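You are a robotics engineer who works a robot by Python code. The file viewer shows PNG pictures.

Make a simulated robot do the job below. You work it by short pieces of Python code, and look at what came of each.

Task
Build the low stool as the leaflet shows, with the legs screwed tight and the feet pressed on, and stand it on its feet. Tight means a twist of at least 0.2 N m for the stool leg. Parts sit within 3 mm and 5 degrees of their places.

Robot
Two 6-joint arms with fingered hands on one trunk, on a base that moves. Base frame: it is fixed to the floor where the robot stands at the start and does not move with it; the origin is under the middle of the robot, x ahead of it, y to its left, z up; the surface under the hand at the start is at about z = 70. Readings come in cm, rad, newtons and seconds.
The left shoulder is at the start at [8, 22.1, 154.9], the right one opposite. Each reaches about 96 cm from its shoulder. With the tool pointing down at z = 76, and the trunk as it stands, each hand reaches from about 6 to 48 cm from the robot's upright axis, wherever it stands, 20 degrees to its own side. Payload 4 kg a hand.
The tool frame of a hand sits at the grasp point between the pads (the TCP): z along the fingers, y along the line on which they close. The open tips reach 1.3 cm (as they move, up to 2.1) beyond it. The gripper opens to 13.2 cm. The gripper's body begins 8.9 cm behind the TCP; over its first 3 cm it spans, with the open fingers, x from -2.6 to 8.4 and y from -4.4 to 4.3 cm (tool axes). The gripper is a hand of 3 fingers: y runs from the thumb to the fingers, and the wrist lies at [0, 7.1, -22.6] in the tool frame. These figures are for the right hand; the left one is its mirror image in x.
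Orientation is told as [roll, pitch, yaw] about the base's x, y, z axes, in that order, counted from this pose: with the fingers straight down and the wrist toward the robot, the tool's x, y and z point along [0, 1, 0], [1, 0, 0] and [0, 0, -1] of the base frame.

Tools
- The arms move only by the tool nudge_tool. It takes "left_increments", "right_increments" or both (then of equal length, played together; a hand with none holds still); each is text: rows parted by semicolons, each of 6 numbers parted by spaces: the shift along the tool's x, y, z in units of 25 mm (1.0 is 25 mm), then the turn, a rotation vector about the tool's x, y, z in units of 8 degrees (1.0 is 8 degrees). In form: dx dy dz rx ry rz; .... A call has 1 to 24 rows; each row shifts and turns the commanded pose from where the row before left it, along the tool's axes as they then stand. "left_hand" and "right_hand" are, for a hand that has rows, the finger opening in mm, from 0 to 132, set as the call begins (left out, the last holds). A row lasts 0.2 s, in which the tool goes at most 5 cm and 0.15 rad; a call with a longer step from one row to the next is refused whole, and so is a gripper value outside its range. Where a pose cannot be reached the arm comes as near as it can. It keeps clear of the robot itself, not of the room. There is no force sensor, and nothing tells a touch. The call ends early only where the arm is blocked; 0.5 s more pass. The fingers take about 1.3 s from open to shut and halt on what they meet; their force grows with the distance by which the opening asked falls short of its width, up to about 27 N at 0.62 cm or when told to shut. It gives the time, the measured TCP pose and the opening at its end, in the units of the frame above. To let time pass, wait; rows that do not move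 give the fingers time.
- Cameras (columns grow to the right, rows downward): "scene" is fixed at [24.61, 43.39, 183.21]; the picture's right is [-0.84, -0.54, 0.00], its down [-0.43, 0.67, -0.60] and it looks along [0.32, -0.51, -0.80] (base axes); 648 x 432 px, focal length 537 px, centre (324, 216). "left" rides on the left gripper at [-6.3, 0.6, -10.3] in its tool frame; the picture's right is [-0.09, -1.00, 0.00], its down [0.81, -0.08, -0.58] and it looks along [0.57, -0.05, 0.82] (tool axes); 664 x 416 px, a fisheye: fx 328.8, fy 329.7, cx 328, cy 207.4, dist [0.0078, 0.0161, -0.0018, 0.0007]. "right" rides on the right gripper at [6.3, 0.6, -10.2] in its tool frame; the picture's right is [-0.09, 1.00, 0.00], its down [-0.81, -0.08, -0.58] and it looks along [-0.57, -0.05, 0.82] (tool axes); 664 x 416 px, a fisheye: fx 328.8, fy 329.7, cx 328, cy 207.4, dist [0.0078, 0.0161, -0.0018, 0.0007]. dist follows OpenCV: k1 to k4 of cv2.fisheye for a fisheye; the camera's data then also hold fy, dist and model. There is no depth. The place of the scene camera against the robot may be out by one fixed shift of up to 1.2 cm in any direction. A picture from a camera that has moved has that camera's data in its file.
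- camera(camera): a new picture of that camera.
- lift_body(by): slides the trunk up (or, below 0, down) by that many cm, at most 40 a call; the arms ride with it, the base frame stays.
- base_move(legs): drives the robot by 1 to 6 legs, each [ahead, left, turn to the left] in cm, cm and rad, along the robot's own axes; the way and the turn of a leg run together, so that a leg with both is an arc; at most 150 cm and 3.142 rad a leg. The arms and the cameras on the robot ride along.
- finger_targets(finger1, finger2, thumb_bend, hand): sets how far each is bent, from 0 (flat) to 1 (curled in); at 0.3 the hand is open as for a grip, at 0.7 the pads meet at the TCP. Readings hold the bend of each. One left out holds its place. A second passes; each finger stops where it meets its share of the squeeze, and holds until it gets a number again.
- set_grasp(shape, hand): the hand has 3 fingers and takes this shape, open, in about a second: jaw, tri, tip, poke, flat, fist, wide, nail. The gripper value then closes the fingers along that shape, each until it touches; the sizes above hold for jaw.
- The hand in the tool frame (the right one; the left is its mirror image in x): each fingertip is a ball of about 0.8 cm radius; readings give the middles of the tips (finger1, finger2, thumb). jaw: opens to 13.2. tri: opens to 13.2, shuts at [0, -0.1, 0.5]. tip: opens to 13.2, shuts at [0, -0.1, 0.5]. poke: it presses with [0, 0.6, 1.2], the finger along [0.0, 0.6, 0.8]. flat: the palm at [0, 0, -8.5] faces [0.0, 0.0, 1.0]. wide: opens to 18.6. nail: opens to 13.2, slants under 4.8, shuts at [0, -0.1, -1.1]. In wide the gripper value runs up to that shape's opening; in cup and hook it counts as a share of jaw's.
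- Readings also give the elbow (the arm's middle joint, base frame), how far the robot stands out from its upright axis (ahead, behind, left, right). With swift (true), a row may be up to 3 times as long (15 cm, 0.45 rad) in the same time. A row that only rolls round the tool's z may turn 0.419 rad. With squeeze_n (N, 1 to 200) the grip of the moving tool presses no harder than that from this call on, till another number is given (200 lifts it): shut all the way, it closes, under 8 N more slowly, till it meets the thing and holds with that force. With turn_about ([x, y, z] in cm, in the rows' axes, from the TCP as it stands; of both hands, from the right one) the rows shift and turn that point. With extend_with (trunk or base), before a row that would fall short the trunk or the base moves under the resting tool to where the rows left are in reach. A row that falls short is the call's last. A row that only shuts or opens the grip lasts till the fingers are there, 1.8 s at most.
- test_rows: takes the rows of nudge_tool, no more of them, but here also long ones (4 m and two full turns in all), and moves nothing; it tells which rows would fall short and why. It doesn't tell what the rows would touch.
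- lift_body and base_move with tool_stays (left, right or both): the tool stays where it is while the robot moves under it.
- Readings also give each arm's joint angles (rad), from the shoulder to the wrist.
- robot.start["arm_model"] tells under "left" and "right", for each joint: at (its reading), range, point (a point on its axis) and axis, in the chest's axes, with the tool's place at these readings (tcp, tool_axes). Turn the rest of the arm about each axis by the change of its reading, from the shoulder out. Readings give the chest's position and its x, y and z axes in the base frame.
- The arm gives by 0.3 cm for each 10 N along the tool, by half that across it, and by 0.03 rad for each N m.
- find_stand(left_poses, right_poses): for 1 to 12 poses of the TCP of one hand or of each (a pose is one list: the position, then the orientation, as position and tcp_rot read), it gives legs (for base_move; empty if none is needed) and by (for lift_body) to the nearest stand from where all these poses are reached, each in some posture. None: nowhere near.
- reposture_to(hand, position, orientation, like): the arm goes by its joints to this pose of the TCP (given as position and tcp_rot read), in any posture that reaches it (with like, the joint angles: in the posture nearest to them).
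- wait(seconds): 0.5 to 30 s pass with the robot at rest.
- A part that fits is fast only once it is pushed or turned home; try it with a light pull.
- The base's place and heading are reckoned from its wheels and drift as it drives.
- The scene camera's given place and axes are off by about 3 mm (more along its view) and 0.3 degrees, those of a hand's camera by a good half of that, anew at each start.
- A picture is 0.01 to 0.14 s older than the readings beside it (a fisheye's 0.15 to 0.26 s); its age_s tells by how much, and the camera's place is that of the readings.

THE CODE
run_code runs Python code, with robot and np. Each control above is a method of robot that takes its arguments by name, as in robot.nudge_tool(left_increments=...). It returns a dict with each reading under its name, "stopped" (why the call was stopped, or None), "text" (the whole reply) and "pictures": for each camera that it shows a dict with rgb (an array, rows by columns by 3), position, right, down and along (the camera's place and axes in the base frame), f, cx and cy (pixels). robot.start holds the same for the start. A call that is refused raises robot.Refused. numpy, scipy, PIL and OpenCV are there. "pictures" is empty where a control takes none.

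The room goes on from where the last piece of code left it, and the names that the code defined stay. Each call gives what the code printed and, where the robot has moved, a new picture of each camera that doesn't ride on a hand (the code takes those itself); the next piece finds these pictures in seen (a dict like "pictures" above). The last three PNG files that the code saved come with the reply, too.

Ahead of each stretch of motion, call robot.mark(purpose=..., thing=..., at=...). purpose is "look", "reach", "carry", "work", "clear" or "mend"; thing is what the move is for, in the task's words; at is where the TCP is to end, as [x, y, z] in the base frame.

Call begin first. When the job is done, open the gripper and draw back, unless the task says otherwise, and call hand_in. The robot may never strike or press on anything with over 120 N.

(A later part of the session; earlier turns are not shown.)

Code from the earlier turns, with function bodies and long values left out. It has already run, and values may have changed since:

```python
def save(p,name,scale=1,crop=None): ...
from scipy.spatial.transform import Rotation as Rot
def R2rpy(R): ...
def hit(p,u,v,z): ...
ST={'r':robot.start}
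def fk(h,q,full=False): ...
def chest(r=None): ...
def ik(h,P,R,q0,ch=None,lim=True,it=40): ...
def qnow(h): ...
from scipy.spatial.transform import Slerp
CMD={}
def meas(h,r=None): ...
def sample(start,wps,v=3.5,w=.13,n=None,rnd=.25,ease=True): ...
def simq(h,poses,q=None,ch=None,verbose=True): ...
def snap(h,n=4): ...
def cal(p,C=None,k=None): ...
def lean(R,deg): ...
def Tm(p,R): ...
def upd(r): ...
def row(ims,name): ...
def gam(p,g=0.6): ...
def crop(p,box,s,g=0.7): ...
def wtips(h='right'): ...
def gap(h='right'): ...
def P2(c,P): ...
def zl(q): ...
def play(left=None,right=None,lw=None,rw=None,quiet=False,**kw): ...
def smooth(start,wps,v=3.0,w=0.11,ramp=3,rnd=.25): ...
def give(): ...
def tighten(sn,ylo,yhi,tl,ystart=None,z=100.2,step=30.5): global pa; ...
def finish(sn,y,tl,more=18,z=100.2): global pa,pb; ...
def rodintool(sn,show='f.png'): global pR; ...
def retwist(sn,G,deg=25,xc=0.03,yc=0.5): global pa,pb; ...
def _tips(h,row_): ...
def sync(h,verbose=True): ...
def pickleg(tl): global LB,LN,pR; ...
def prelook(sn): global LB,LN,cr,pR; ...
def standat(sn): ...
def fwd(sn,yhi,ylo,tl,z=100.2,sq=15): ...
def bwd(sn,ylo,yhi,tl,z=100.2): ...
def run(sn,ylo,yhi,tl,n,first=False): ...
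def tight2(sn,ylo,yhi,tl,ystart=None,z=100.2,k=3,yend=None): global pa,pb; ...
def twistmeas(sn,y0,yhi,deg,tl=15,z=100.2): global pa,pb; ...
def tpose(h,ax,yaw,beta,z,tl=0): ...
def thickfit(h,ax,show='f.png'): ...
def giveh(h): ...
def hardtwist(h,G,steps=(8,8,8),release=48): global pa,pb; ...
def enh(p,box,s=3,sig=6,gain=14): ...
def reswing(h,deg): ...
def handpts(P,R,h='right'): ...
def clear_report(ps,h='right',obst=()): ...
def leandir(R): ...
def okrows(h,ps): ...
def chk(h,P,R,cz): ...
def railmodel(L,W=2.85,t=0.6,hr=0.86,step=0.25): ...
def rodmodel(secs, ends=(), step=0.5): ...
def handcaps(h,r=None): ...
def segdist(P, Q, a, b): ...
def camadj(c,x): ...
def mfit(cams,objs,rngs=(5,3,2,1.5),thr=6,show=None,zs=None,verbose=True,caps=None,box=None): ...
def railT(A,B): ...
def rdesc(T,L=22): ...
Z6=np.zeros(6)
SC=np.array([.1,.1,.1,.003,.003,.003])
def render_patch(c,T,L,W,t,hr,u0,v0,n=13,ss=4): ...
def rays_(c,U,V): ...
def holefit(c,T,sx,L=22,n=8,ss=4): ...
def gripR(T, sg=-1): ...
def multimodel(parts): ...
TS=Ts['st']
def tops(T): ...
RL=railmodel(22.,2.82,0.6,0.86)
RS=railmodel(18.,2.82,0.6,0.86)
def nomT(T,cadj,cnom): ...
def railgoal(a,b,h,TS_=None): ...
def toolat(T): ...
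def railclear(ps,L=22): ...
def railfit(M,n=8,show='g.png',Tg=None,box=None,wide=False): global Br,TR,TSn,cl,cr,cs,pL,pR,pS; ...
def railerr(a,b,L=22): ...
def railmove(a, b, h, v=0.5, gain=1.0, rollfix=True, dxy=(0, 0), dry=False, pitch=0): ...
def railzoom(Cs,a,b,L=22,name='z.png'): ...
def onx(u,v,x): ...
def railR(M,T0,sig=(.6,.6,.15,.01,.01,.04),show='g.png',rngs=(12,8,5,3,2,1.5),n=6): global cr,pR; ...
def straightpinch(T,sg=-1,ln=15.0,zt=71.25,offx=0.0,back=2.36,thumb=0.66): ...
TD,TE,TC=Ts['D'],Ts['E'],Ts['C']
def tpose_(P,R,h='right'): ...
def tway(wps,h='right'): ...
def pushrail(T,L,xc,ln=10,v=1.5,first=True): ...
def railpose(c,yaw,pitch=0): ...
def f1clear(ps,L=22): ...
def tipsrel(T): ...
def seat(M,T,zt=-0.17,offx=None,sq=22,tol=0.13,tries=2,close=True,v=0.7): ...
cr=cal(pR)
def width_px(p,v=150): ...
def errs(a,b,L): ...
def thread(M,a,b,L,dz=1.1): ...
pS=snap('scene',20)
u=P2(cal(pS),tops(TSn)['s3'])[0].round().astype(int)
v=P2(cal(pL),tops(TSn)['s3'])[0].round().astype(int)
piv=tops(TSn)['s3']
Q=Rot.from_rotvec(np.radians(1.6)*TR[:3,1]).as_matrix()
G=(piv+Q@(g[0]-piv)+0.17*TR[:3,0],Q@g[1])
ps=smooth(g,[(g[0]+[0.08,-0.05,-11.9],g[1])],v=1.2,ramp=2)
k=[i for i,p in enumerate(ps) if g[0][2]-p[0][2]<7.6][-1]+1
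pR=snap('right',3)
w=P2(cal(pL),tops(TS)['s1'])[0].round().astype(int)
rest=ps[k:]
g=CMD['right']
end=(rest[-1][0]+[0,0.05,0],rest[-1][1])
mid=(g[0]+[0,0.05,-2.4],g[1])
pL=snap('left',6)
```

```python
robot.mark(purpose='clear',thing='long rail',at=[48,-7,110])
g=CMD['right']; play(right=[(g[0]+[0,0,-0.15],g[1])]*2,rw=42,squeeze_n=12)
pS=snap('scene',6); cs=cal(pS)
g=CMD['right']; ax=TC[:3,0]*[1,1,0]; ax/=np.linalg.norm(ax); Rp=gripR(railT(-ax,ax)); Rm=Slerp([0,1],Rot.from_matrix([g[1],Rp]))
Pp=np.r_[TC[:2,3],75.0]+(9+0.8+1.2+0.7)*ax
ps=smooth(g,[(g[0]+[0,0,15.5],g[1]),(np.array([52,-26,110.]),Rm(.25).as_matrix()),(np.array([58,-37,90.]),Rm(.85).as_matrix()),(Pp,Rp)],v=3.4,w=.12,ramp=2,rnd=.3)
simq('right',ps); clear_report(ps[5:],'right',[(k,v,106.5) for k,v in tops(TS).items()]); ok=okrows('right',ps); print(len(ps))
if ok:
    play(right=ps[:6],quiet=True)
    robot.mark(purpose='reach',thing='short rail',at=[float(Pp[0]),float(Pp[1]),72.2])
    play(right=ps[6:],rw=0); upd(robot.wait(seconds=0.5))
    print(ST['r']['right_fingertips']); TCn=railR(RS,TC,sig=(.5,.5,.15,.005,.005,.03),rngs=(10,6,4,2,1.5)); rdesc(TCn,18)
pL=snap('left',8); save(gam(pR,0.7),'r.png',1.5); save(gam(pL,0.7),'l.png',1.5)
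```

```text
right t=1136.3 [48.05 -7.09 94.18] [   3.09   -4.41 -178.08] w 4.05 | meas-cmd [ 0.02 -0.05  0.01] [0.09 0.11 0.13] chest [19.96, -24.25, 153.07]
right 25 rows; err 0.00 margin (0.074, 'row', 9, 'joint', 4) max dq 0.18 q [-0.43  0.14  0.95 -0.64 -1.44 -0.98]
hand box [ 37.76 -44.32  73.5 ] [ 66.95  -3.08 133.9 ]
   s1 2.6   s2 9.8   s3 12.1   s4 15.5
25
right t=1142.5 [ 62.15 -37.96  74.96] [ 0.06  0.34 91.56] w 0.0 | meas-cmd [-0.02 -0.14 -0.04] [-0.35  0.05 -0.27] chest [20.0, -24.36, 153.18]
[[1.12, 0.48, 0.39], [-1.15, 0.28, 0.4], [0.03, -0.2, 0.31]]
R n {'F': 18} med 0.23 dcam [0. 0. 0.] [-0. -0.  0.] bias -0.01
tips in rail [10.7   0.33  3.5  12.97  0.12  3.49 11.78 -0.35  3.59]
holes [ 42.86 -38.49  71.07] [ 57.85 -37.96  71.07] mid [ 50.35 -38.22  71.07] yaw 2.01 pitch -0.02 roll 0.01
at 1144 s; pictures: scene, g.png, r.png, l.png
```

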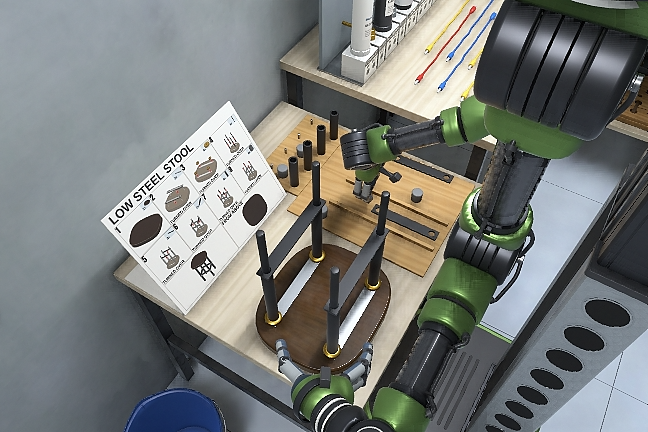

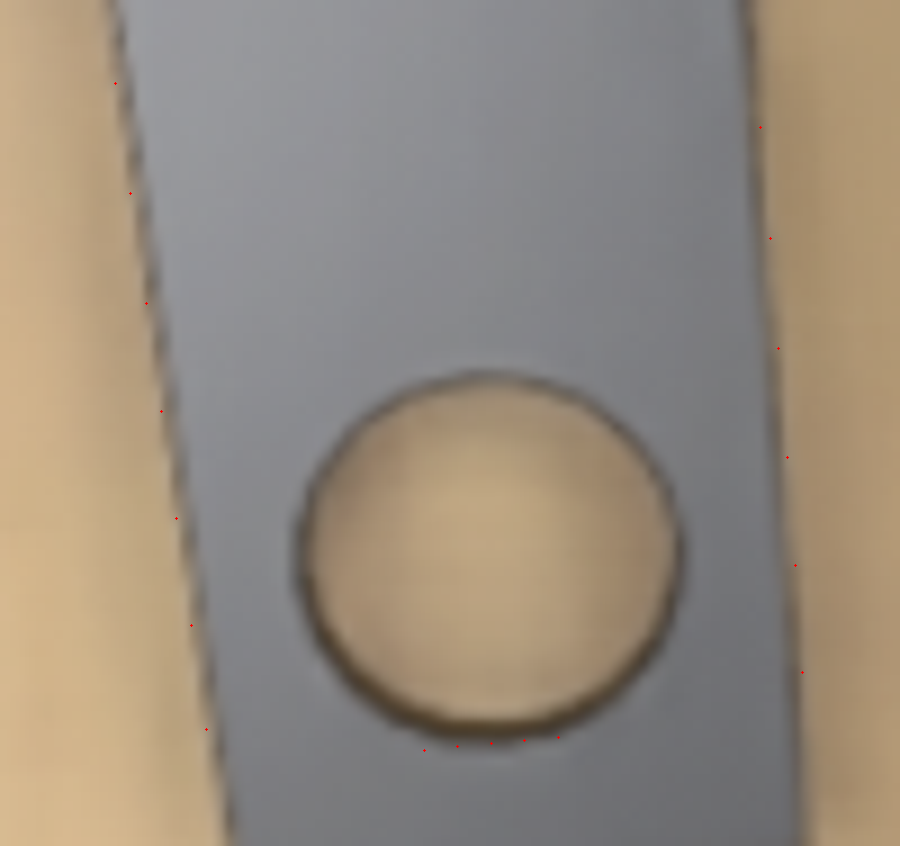

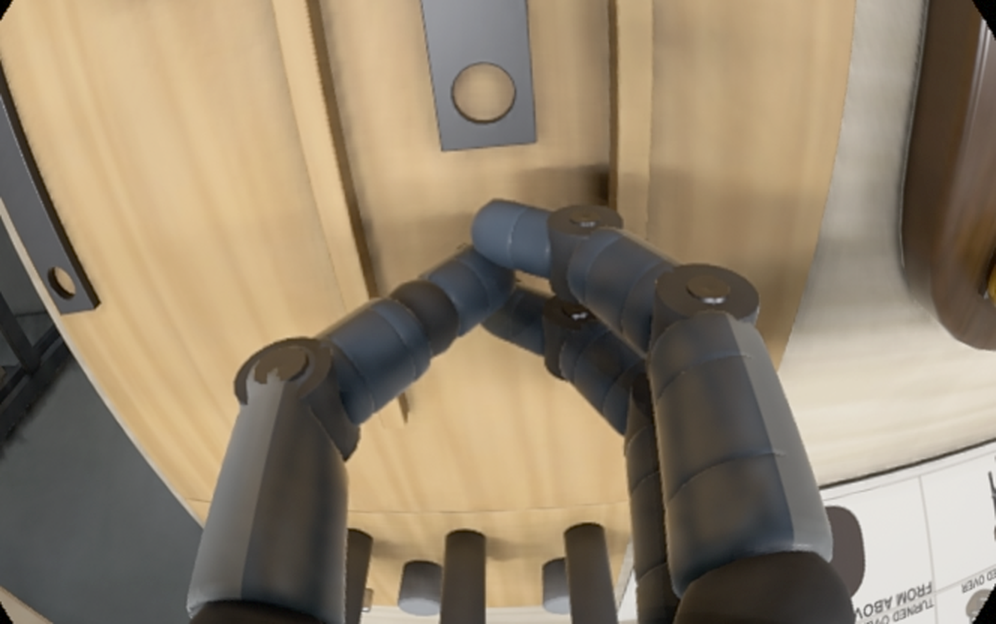

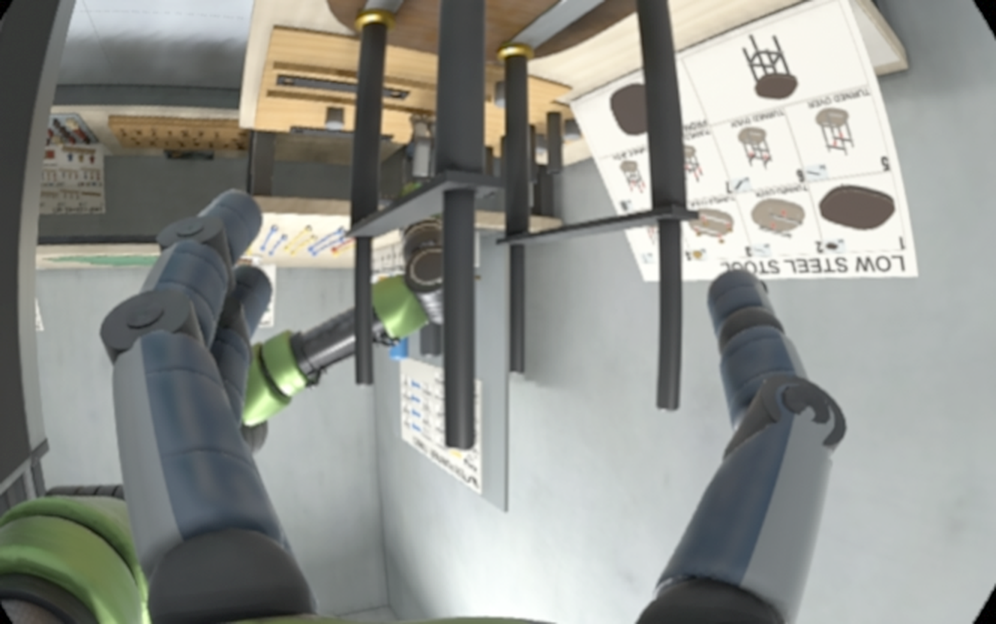

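```python
c1,c2=hit(cr,442/1.5-.17,151/1.5-.17,71.4),hit(cr,536/1.5-.17,143/1.5-.17,71.4); print(c1,c2,np.linalg.norm(c1-c2),wtips())
pS=snap('scene',8); cs=cal(pS); Cs,Ts,sd=mfit({'S':(cs,Z6)},{'C':(RS,TC,[.4,.4,.01,0,0,.03])},rngs=(2.5,2,1.5)); TC=Ts['C']; rdesc(TC,18)
ax=TC[:3,0]*[1,1,0]; ax/=np.linalg.norm(ax); end=(c1+c2)/2*[1,1,0]; d=(TC[0,3]-40.95)/ax[0]; print(d)
g=CMD['right']; t1=wtips()[0]; A=lambda s,z:(g[0]+(end+s*ax+[0,0,z]-t1),g[1])
p1=sample(g,[A(1.3,71.85)],v=1.0); p2=smooth(p1[-1],[A(0.68-d,71.85)],v=1.4,ramp=2)
if okrows('right',p1+p2):
    play(right=p1,quiet=True); robot.mark(purpose='work',thing='short rail',at=[float(v) for v in p2[-1][0]])
    play(right=p2+[p2[-1]]); upd(robot.wait(seconds=0.5)); print(wtips())
    pR=snap('right',4); cr=cal(pR); pS=snap('scene',8); cs=cal(pS); T0=TC.copy(); T0[:3,3]-=d*ax
    Cs,Ts,sd=mfit({'R':(cr,SC),'S':(cs,Z6)},{'C':(RS,T0,[.6,.6,.01,0,0,.05])},rngs=(8,5,3,2,1.5),show='g.png'); TC=Ts['C']; rdesc(TC,18); save(gam(pR,.7),'r.png',1.5)
```

```text
[ 60.08 -39.24  71.4 ] [ 60.01 -36.52  71.4 ] 2.719538277619093 [[ 61.04 -37.51  74.57]
 [ 63.31 -37.65  74.56]
 [ 62.15 -38.16  74.65]]
S n {'C': 135} med 0.21 dcam [0. 0. 0.] [-0.  0.  0.] bias 0.03
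holes [ 43.44 -38.44  71.07] [ 58.44 -37.95  71.07] mid [ 50.94 -38.2   71.07] yaw 1.87 pitch -0.01 roll -0.00
9.994374987250373
right t=1150.9 [ 51.94 -38.46  72.59] [ 0.06  0.34 91.62] w 0.0 | meas-cmd [0.07 0.03 0.31] [-0.35  0.05 -0.21] chest [20.12, -24.39, 153.06]
[[ 50.8  -38.    72.2 ]
 [ 53.07 -38.14  72.19]
 [ 51.98 -38.67  72.43]]
R n {'C': 42} med 0.15 dcam [ 0.03 -0.02  0.18] [0.03 0.02 0.02] bias -0.12
S n {'C': 61} med 0.12 dcam [ 0. -0. -0.] [ 0.  0. -0.] bias -0.12
holes [ 33.91 -38.95  71.07] [ 48.9  -38.41  71.07] mid [ 41.41 -38.68  71.07] yaw 2.04 pitch -0.01 roll 0.00
at 1151 s; pictures: scene, g.png, r.png
```

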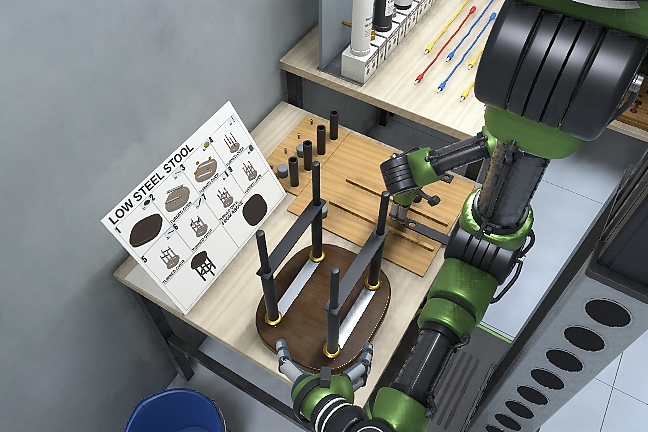

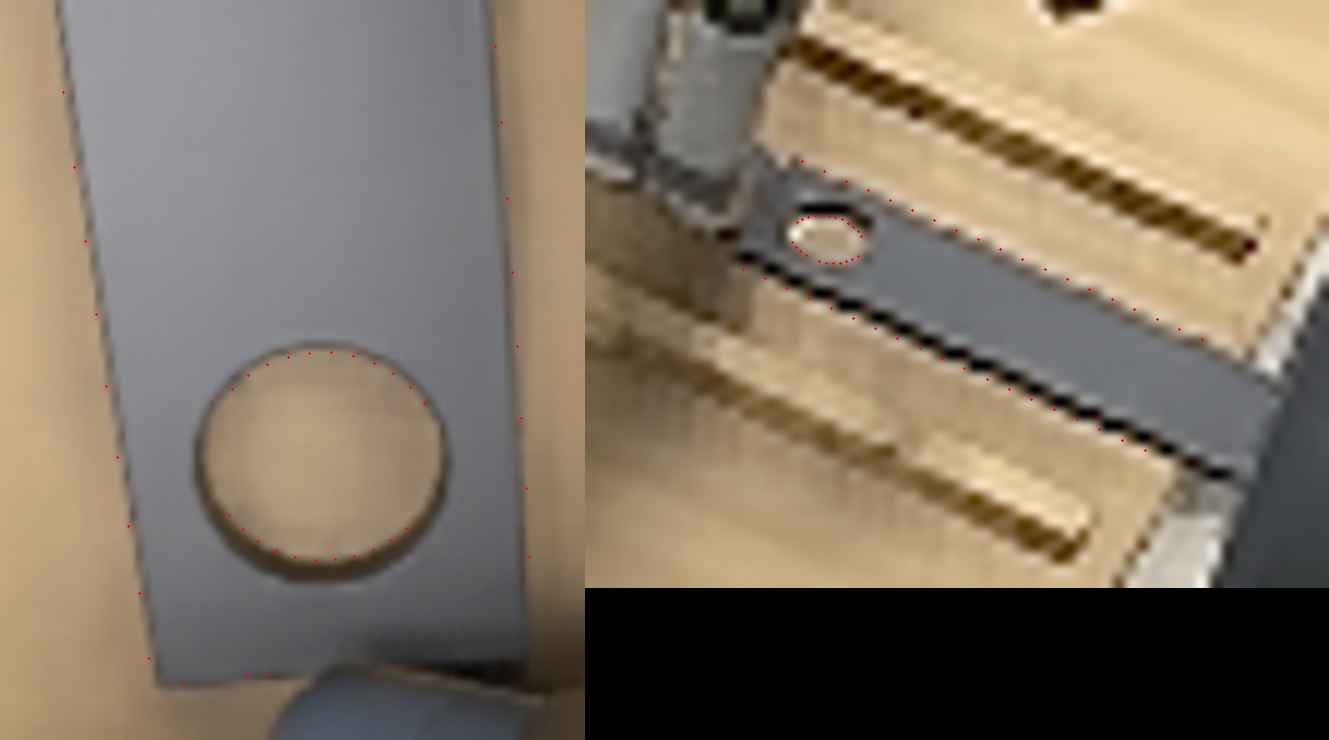

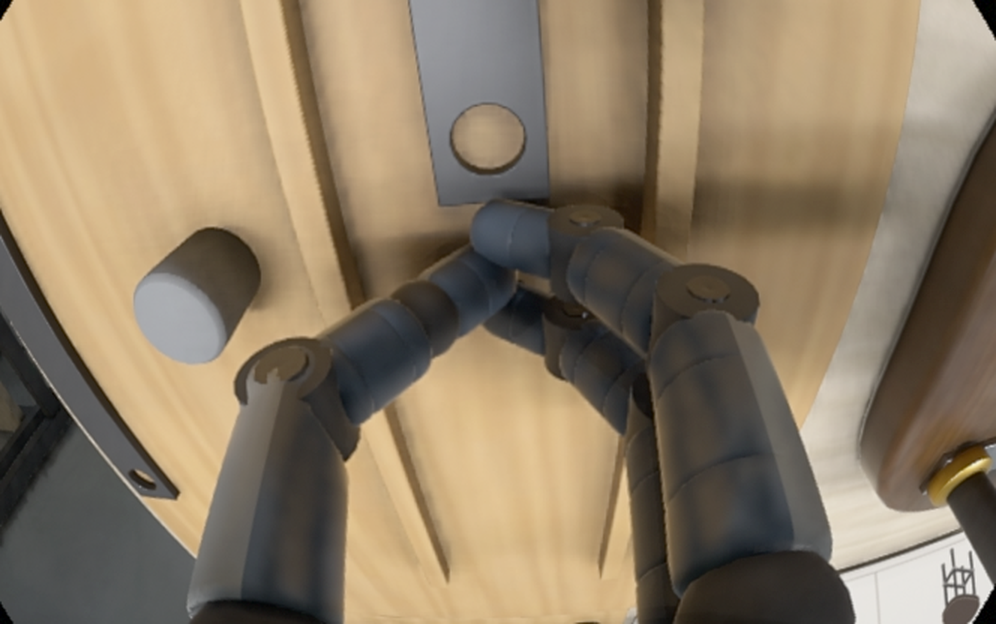

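```python
ax=TC[:3,0]; RC=lean(gripR(TC),1.7); PC=TC[:3,3]+(37.7-TC[0,3])*ax; PC[2]=71.5
robot.mark(purpose='reach',thing='short rail',at=[float(v) for v in PC])
g=CMD['right']; ps=smooth(g,[(g[0]+[0.3,0,2.2],g[1]),(np.array([41,PC[1],75.]),RC),(PC+[0,0,2.2],RC)],v=2.2,w=.06,ramp=2)
if okrows('right',ps+[(PC,RC)]):
    play(right=ps[:2],quiet=True); play(right=ps[2:]+[ps[-1]],rw=42); upd(robot.wait(seconds=0.5))
    TCn=railR(RS,TC,sig=(.4,.4,.15,.005,.005,.03),rngs=(10,6,4,2,1.5)); rdesc(TCn,18); save(gam(pR,.6),'r.png',2)
```

```text
right t=1154.3 [ 38.09 -38.82  73.79] [ 0.11 -1.49 91.79] w 4.11 | meas-cmd [ 0.39 -0.01  0.09] [-0.21  0.1  -0.25] chest [19.97, -24.5, 152.98]
R n {'F': 112} med 0.17 dcam [-0.  0.  0.] [ 0. -0. -0.] bias -0.39
tips in rail [-4.29  2.81  2.35 -1.88  2.82  2.32 -3.14 -3.16  2.34]
holes [ 33.71 -38.85  70.97] [ 48.7  -38.36  71.16] mid [ 41.2  -38.61  71.07] yaw 1.87 pitch 0.75 roll 0.05
at 1155 s; pictures: scene, g.png, r.png
```

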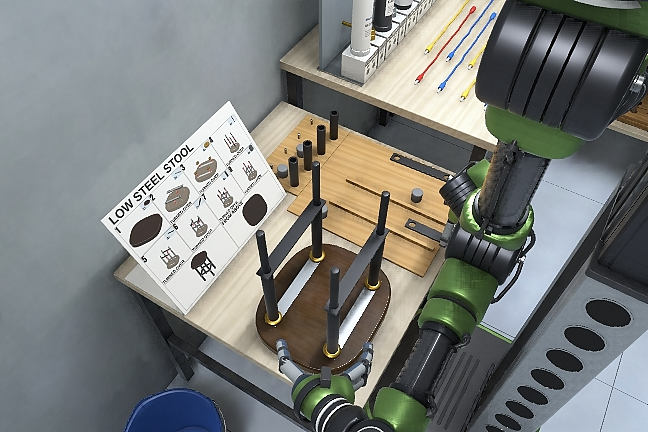

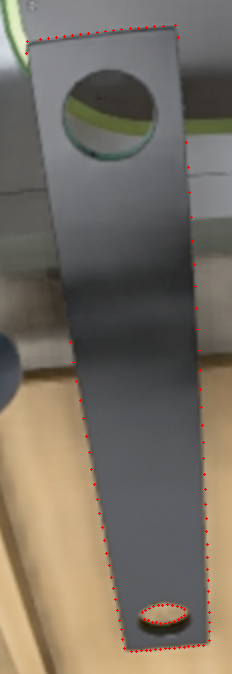

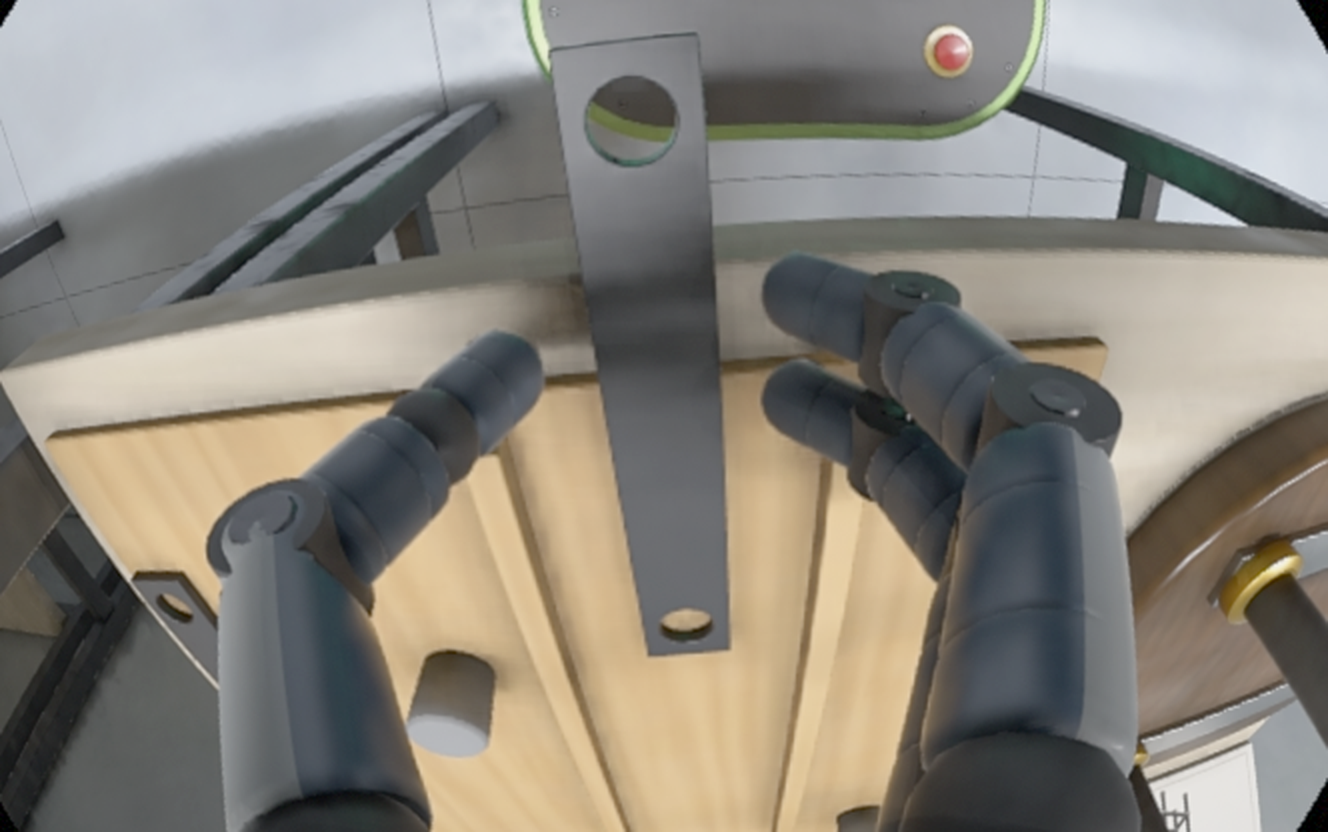

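```python
ed=hit(cr,372,185.5,70.85); print('edge',ed,wtips())
offx=float(np.mean(tipsrel(TCn)[:2,0])+(ed[0]-0.95-wtips()[1][0])); print(offx)
TCn,okk=seat(RS,TCn,zt=-0.12,offx=offx,sq=24,tries=2,tol=0.16); rdesc(TCn,18); crop(pR,(230,100,420,260),4,0.55).save('z.png')
```

```text
edge [ 39.84 -36.65  70.85] [[ 36.79 -35.94  73.36]
 [ 39.2  -35.85  73.37]
 [ 38.14 -41.87  73.36]]
-3.3952431987177896
right t=1156.3 [ 37.75 -38.6   71.44] [ 0.11 -1.26 91.67] w 4.18 | meas-cmd [0.33 0.05 0.2 ] [-0.44  0.09 -0.37] chest [19.95, -24.47, 152.99]
R n {'F': 107} med 0.18 dcam [ 0.  0. -0.] [-0.  0.  0.] bias -0.38
tips in rail [-4.66  3.15  0.21 -2.25  3.15  0.2  -3.51 -2.83  0.23]
right t=1157.0 [ 37.63 -38.68  71.45] [ 0.   -1.09 91.96] w 4.21 | meas-cmd [0.14 0.13 0.55] [-0.61 -0.03 -0.08] chest [19.79, -24.26, 153.03]
R n {'F': 105} med 0.12 dcam [-0. -0.  0.] [ 0. -0.  0.] bias -0.39
tips in rail [-4.86  2.9  -0.08 -2.45  2.91 -0.1  -3.72 -2.93 -0.04]
right t=1158.1 [ 37.57 -38.87  71.49] [-0.17 -0.74 91.96] w 3.01 | meas-cmd [ 0.08 -0.06  0.59] [-0.95 -0.21 -0.09] chest [19.84, -24.31, 153.02]
[[1.17, 1.63, 0.45], [-1.2, 1.67, 0.42], [-0.02, -2.3, 0.18]] 3.9582224545874123
R n {'F': 101} med 0.16 dcam [ 0.  0. -0.] [-0.  0.  0.] bias -0.37
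tips in rail [-4.75  2.03  0.01 -2.38  1.98  0.01 -3.7  -1.94  0.19]
holes [ 33.91 -39.33  70.85] [ 48.86 -38.22  71.05] mid [ 41.39 -38.78  70.95] yaw 4.24 pitch 0.77 roll 0.16
at 1159 s; pictures: scene, g.png, z.png
```

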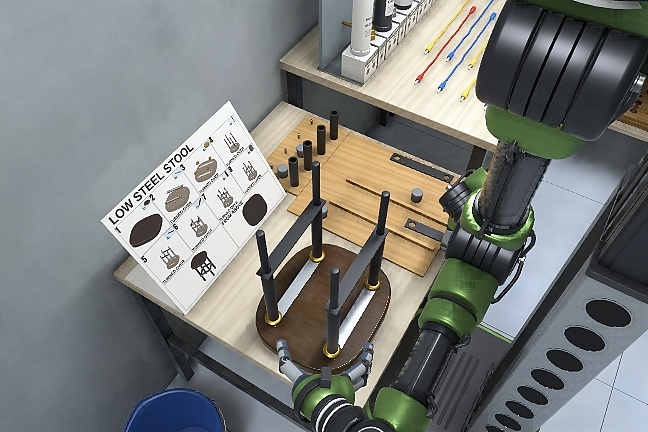

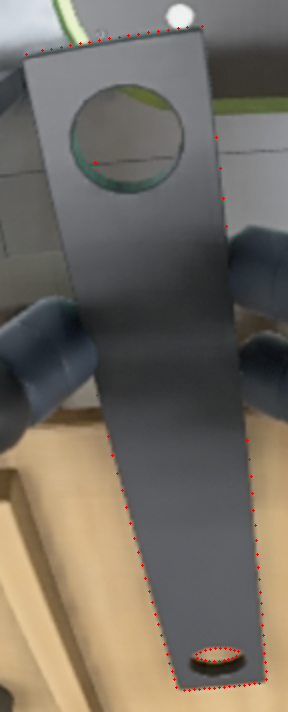

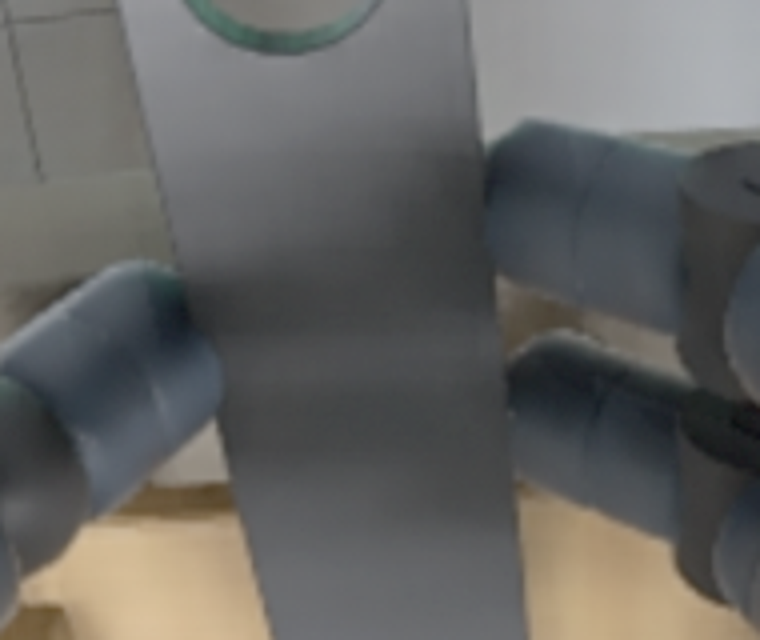

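```python
robot.mark(purpose='carry',thing='short rail',at=[47,-31.5,72.8])
Br=np.linalg.inv(Tm(*meas('right')))@TCn
g=CMD['right']; R1=Rot.from_rotvec(-np.radians(5)*TCn[:3,1]).as_matrix()@g[1]
ps=sample(g,[(g[0]+[0.1,0,1.7],R1),(g[0]+[1.6,0.2,3.4],R1)],v=0.8,w=.035); play(right=ps+[ps[-1]]); print(ST['r']['right_fingertips'],gap())
T0=Tm(*meas('right'))@Br; T0[:3,:3]=T0[:3,:3]@Rot.from_euler('y',5,degrees=True).as_matrix(); T0[2,3]-=0.3
TCn=railR(RS,T0,sig=(.2,.2,.2,.05,.1,.03),n=3); rdesc(TCn,18); crop(pR,(230,100,420,260),4,0.55).save('z.png')
```

```text
right t=1160.7 [ 39.22 -38.36  74.36] [-4.98 -1.89 92.25] w 2.78 | meas-cmd [0.13 0.25 0.06] [0.   0.01 0.06] chest [20.04, -24.39, 153.17]
[[1.17, 1.63, 0.45], [-1.23, 1.71, 0.41], [-0.02, -2.3, 0.18]] 3.9778637482950567
R n {'F': 126} med 0.24 dcam [-0. -0. -0.] [0. 0. 0.] bias -0.44
tips in rail [-5.02  2.   -0.4  -2.64  2.01 -0.11 -3.97 -1.97 -0.17]
holes [ 35.7  -38.92  74.31] [ 50.66 -37.91  74.09] mid [ 43.18 -38.42  74.2 ] yaw 3.84 pitch -0.84 roll -0.45
at 1161 s; pictures: scene, g.png, z.png
```

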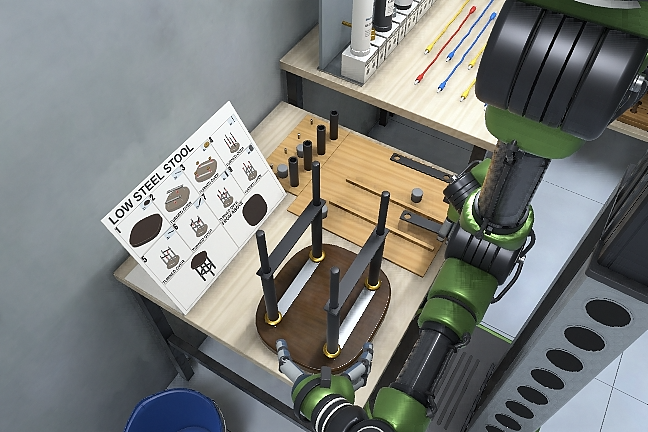

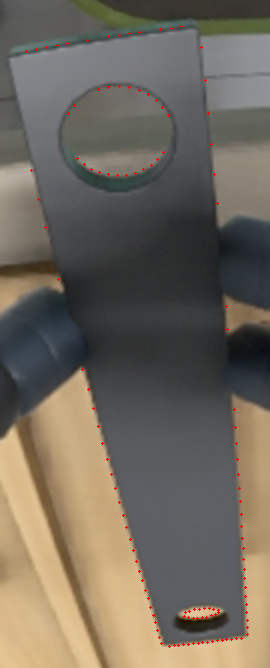

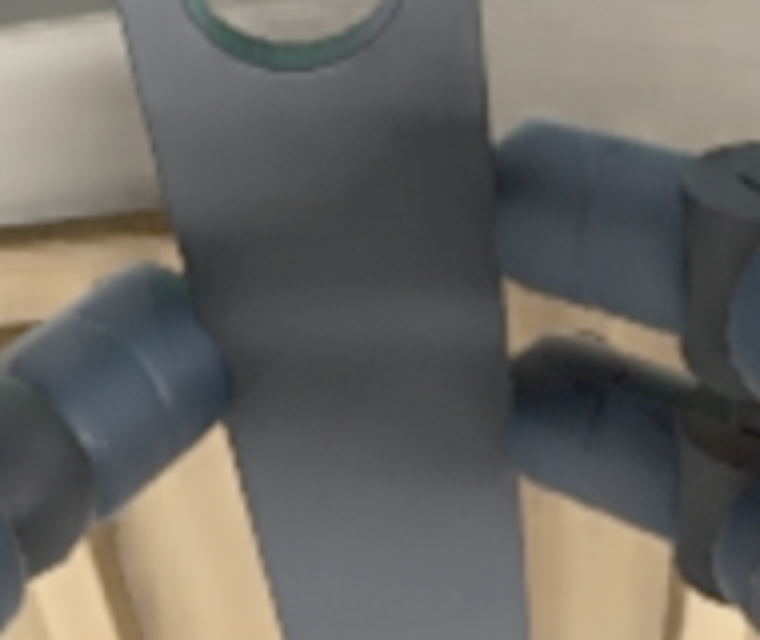

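```python
Br=np.linalg.inv(Tm(*meas('right')))@TCn
W=[toolat(railpose((44.5,-37.2,74.4),-25,1.0)),toolat(railpose((47,-35.05,74.0),-88.3,1.5)),toolat(railpose((47,-35.05,72.42),-88.3,1.2))]
ps=smooth(CMD['right'],W,v=1.5,w=.125,ramp=2,rnd=.25); print(len(ps),'f1',f1clear(ps,18)); simq('right',ps)
if okrows('right',ps) and f1clear(ps,18)>1.0:
    play(right=ps+[ps[-1]]); print(ST['r']['right_fingertips'],gap(),wtips())
    pR=snap('right',3); save(gam(pR,.6),'r.png',1.5)
    T1=railR(RS,Tm(*meas('right'))@Br,sig=(.2,.2,.2,.05,.05,.03),n=3); rdesc(T1,18)
```

```text
16 f1 1.2248339990536925
right 16 rows; err 0.01 margin (0.233, 'row', 8, 'joint', 4) max dq 0.09 q [-0.62  0.    1.04  0.28 -1.65  0.59]
right t=1165.1 [ 47.41 -31.08  72.54] [-7.1  -2.18  0.4 ] w 2.65 | meas-cmd [0.21 0.01 0.1 ] [-0.09  0.21  0.22] chest [20.08, -24.4, 153.07]
[[1.17, 1.63, 0.45], [-1.22, 1.62, 0.56], [0.0, -2.23, 0.28]] 3.861560565367323 [[ 49.05 -29.96  72.01]
 [ 49.05 -32.35  72.2 ]
 [ 45.19 -31.13  72.18]]
R n {'F': 94} med 0.19 dcam [-0.  0.  0.] [-0.  0. -0.] bias -0.40
tips in rail [-5.04  1.99 -0.28 -2.66  1.93 -0.14 -3.97 -1.9  -0.11]
holes [ 47.01 -27.55  72.24] [ 47.37 -42.55  72.49] mid [ 47.19 -35.05  72.37] yaw -88.60 pitch 0.96 roll 0.34
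at 1165 s; pictures: scene, r.png, g.png
```

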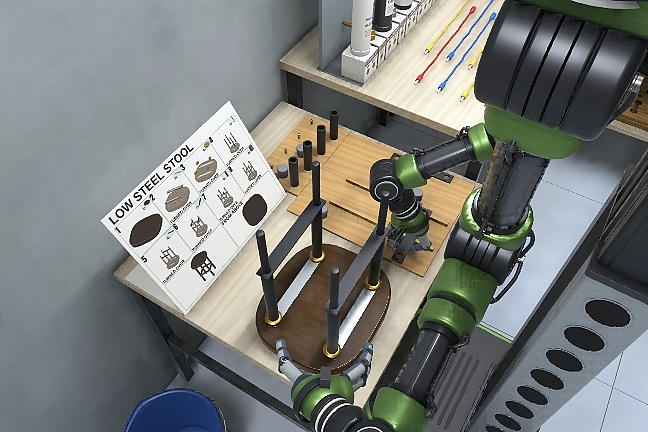

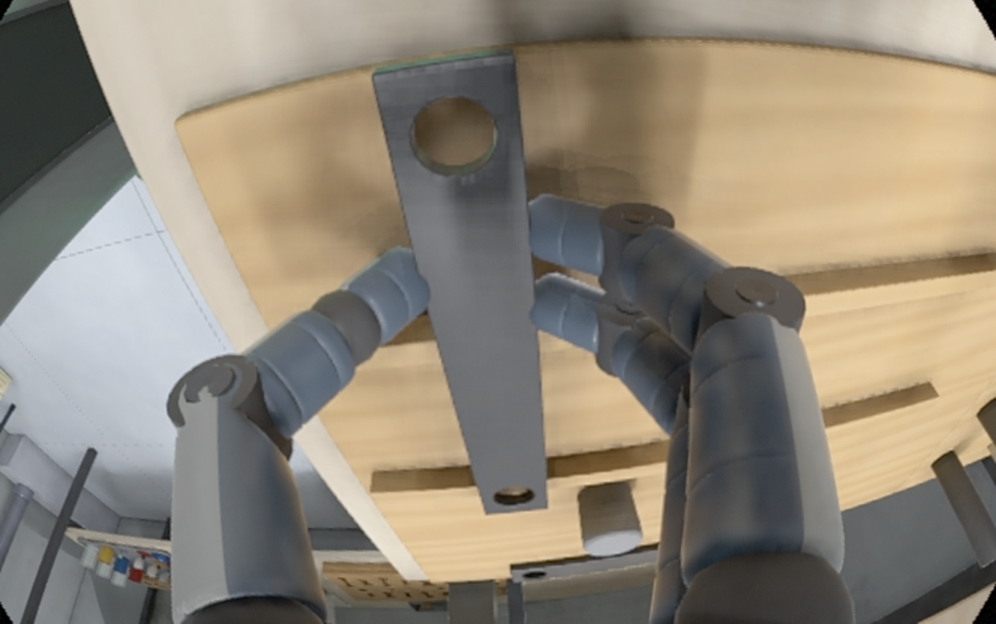

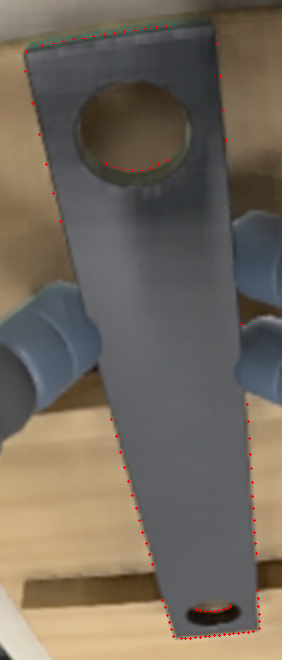

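```python
T0=railpose(np.r_[T1[:2,3],72.38],-88.6)
robot.mark(purpose='reach',thing='short rail',at=[47.2,-36.8,72.6])
Rg=Rot.from_rotvec(np.radians(1.0)*T0[:3,1]).as_matrix()@lean(gripR(T0),2.3); print(np.degrees(R2rpy(Rg)),Rg[:,0])
g=CMD['right']; e=(meas('right')[0]-g[0])*[1,1,0]; Pg=T0[:3,3]+1.8*T0[:3,0]-0.6*e; Pg[2]=72.75; Rm=Slerp([0,1],Rot.from_matrix([g[1],Rg]))
ps=[g,g]+sample(g,[(g[0]+[0,-0.2,1.6],Rm(.3).as_matrix()),(Pg+[0,0.2,1.3],Rg),(Pg,Rg)],v=1.2,w=.06,rnd=.2)
if okrows('right',ps):
    play(right=ps+[ps[-1]],rw=42); upd(robot.wait(seconds=0.5))
    TCn=railR(RS,T0,sig=(.4,.4,.12,.005,.005,.05)); rdesc(TCn,18); print(wtips()); crop(pR,(170,0,480,380),3,0.55).save('z.png')
```

```text
[ 1.   -2.3   1.36] [-0.02  1.    0.02]
right t=1168.6 [ 47.21 -36.89  72.94] [ 0.8  -2.18  1.55] w 4.19 | meas-cmd [ 0.1  -0.03  0.19] [-0.2   0.12  0.18] chest [20.05, -24.44, 153.07]
R n {'F': 79} med 0.16 dcam [-0.  0. -0.] [-0.  0.  0.] bias 0.01
tips in rail [ 0.46  2.88  0.39  2.92  2.77  0.32  1.76 -2.98  0.22]
holes [ 47.06 -27.67  72.22] [ 47.46 -42.66  72.17] mid [ 47.26 -35.17  72.19] yaw -88.47 pitch -0.20 roll -0.01
[[ 50.15 -35.55  72.59]
 [ 50.1  -38.02  72.51]
 [ 44.32 -37.    72.4 ]]
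at 1169 s; pictures: scene, g.png, z.png
```

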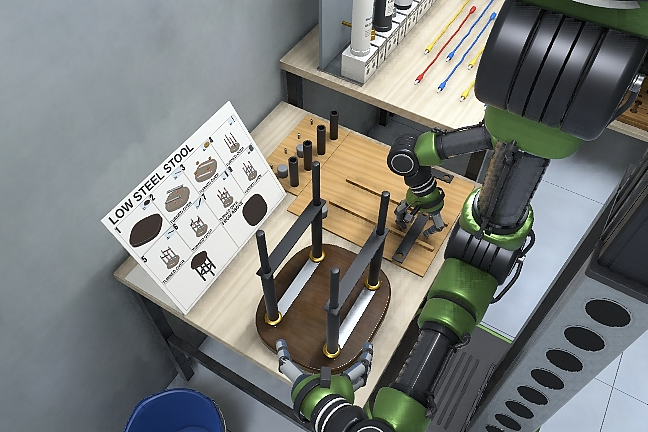

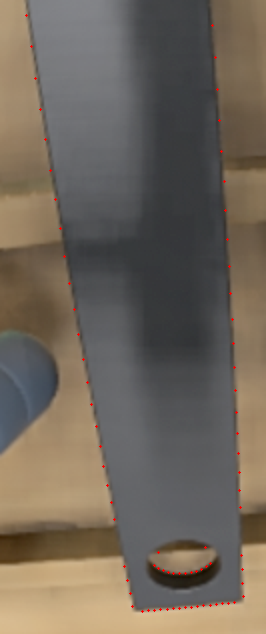

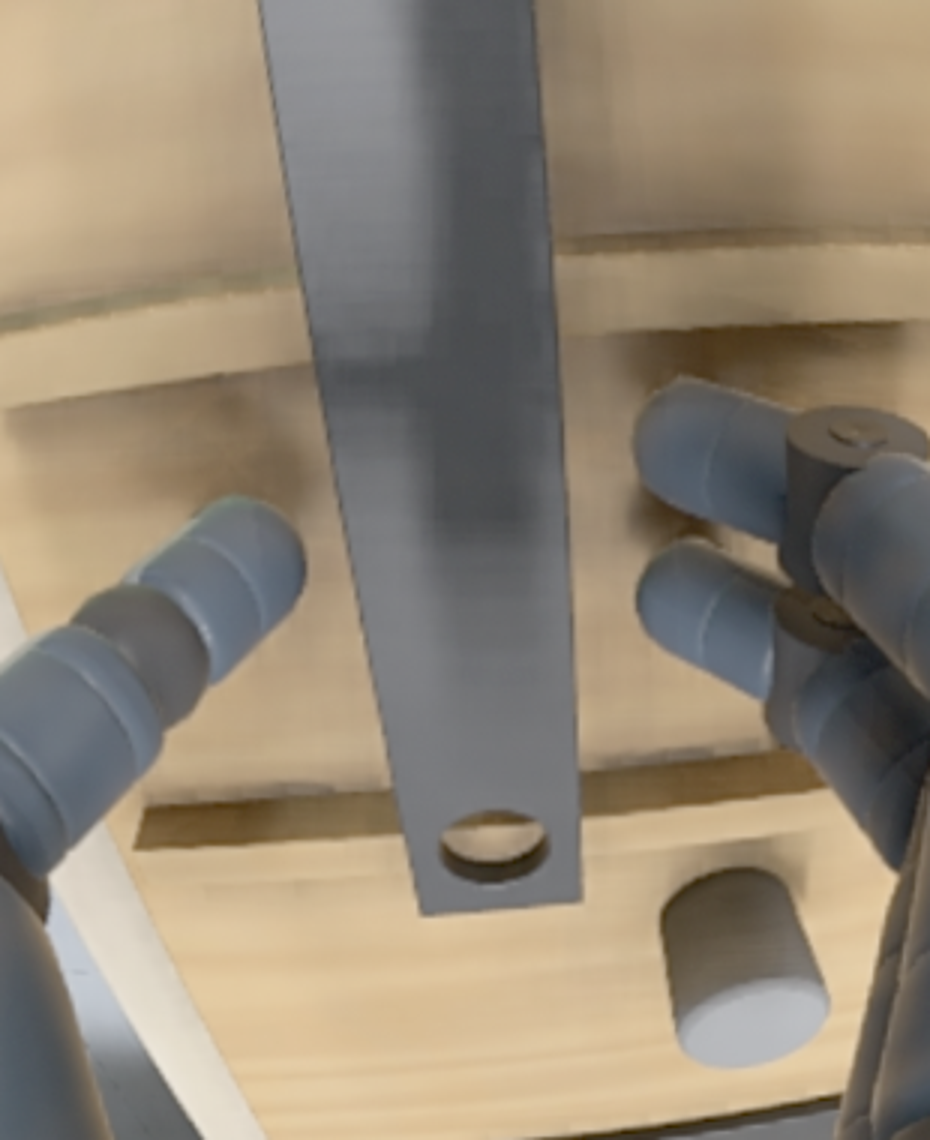

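```python
g=CMD['right']; G=(g[0]+[0.05,0,-0.4],g[1]); play(right=[(g[0]+[0.03,0,-0.25],g[1]),G,G]); print(wtips())
if 71.95<wtips()[:,2].mean()<72.27:
    play(right=[G]*2,rw=0,squeeze_n=22); upd(robot.wait(seconds=0.5)); print(ST['r']['right_fingertips'],gap(),wtips())
TCn=railR(RS,TCn,sig=(.3,.3,.15,.03,.02,.03),rngs=(6,4,3,2,1.5)); rdesc(TCn,18); a=crop(pR,(230,100,420,260),4,0.55); a.save('z.png')
```

```text
right t=1170.5 [ 47.26 -36.92  72.46] [ 0.8  -2.29  1.55] w 4.19 | meas-cmd [ 0.1  -0.06  0.11] [-0.2   0.    0.18] chest [20.05, -24.44, 153.07]
[[ 50.19 -35.58  72.12]
 [ 50.14 -38.05  72.04]
 [ 44.36 -37.03  71.93]]
right t=1172.1 [ 47.29 -36.9   72.49] [ 0.8  -2.29  1.55] w 2.46 | meas-cmd [ 0.13 -0.04  0.14] [-0.2   0.    0.18] chest [20.05, -24.45, 153.07]
[[1.19, 1.78, 0.51], [-1.24, 1.95, 0.48], [-0.01, -2.1, 0.37]] 3.966969876366595 [[ 49.07 -35.65  72.07]
 [ 49.3  -38.08  72.07]
 [ 45.22 -36.96  72.04]]
R n {'F': 72} med 0.19 dcam [-0. -0. -0.] [ 0. -0.  0.] bias 0.19
tips in rail [ 0.36  1.73 -0.19  2.79  1.86 -0.2   1.49 -2.17 -0.23]
holes [ 46.97 -27.88  72.21] [ 47.66 -42.87  72.3 ] mid [ 47.32 -35.37  72.25] yaw -87.35 pitch 0.35 roll -0.04
at 1173 s; pictures: scene, g.png, z.png
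```

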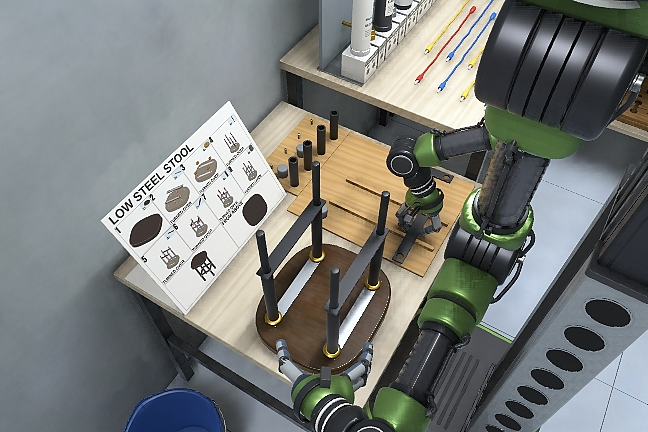

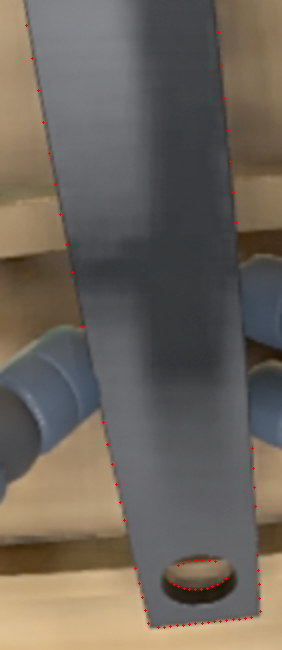

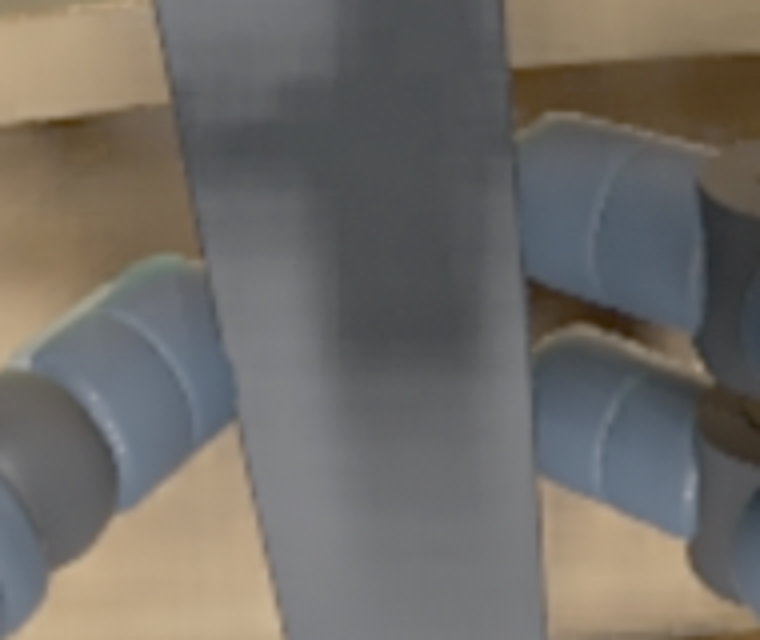

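```python
Br=np.linalg.inv(Tm(*meas('right')))@TCn
def droop(T,deg): T=T.copy(); T[:3,:3]=T[:3,:3]@Rot.from_euler('y',deg,degrees=True).as_matrix(); return T
G=toolat(droop(railgoal('s4','s3',2.1),3.5)); print(G[0],np.degrees(R2rpy(G[1]))); g=CMD['right']; Rm=Slerp([0,1],Rot.from_matrix([g[1],G[1]]))
ps=smooth(g,[(g[0]+[0.5,0,4],g[1]),(np.array([53,-36,88.]),Rm(.7).as_matrix()),(np.array([54,-31,107.]),G[1]),(np.array([54,-22,112.]),G[1]),(G[0]+[0,-5,2.2],G[1]),G],v=3.0,w=.12,ramp=4,rnd=.4)
print(len(ps),'clear',railclear(ps[:-5],18),railclear(ps,18)); q,_,_=simq('right',ps); low=sample(ps[-1],[(G[0]+[0,0,-14.5],G[1])],v=3)
ok=okrows('right',ps) and okrows('right',ps[::3]+[ps[-1]]+low); print(ok)
def armclear(h,ps,q=None):
    q=qnow(h) if q is None else q; c,C=chest(); best={}
    for P,R in ps:
        q,e=ik(h,P,R,q,None,lim=False); o=fk(h,q,full=True); pts=o[2] if len(o)>2 else None
        el=c+C@np.array(pts[2]); wr=P+R@[0,7.1,-22.6]; S=el+np.linspace(0,1,20)[:,None]*(wr-el)
        for k,t in tops(TS).items(): best[k]=min(best.get(k,99),np.hypot(np.hypot(*(S[:,:2]-t[:2]).T),np.clip(S[:,2]-t[2],0,None)).min())
    return {k:round(float(v),1) for k,v in best.items()},el
```

```text
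[ 53.64   2.9  108.82] [  4.65  -2.25 -88.97]
33 clear 4.10682014451057 1.4823720521767547
right 33 rows; err 0.01 margin (0.172, 'row', 5, 'joint', 4) max dq 0.13 q [-1.06  0.37  1.66  0.27 -1.42  2.62]
True
at 1173 s; pictures: scene
```

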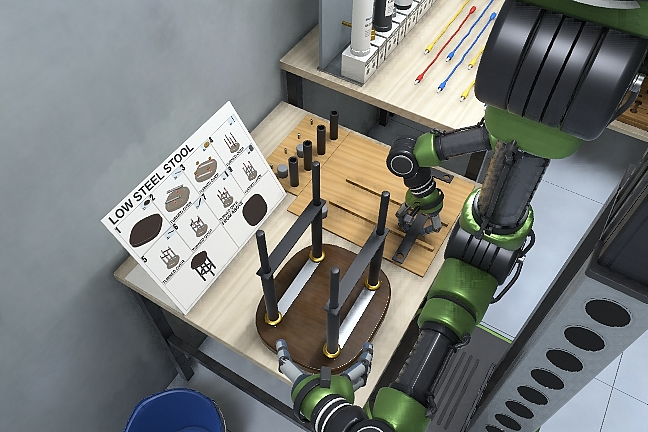

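```python
print(armclear('right',ps)); print(armclear('right',low,q))
robot.mark(purpose='carry',thing='short rail',at=[53.6,2.9,95.0])
play(right=ps[:4]+[ps[3]]); print(ST['r']['right_fingertips'],gap())
T1=railR(RS,droop(Tm(*meas('right'))@Br,-3),sig=(.1,.1,.15,.03,.04,.02),n=3,show=None,rngs=(6,4,2,1.5)); rdesc(T1,18); row([a,crop(pR,(230,100,420,260),4,0.55)],'z.png')
```

```text
({'s1': 19.2, 's2': 23.4, 's3': 25.4, 's4': 28.0}, array([ 36.08, -31.42, 119.6 ]))
({'s1': 11.6, 's2': 19.4, 's3': 12.8, 's4': 16.4}, array([ 35.04, -33.25, 118.6 ]))
right t=1174.3 [ 48.07 -36.72  77.25] [ 0.8  -2.52 -3.04] w 0.86 | meas-cmd [0.03 0.07 0.07] [-0.35 -0.07  0.1 ] chest [20.06, -24.45, 153.07]
[[1.17, 0.35, 0.12], [-1.21, 0.38, 0.12], [0.03, -0.3, -0.18]] 0.7295375247374188
R n {'F': 2} med 0.07 dcam [-0. -0.  0.] [-0. -0. -0.] bias 0.08
tips in rail [ 0.37  0.24  0.08  2.74  0.22 -0.06  1.51 -0.44  0.29]
holes [ 48.5  -27.71  76.69] [ 48.01 -42.69  77.43] mid [ 48.26 -35.2   77.06] yaw -91.89 pitch 2.81 roll 0.13
at 1174 s; pictures: scene, z.png
```

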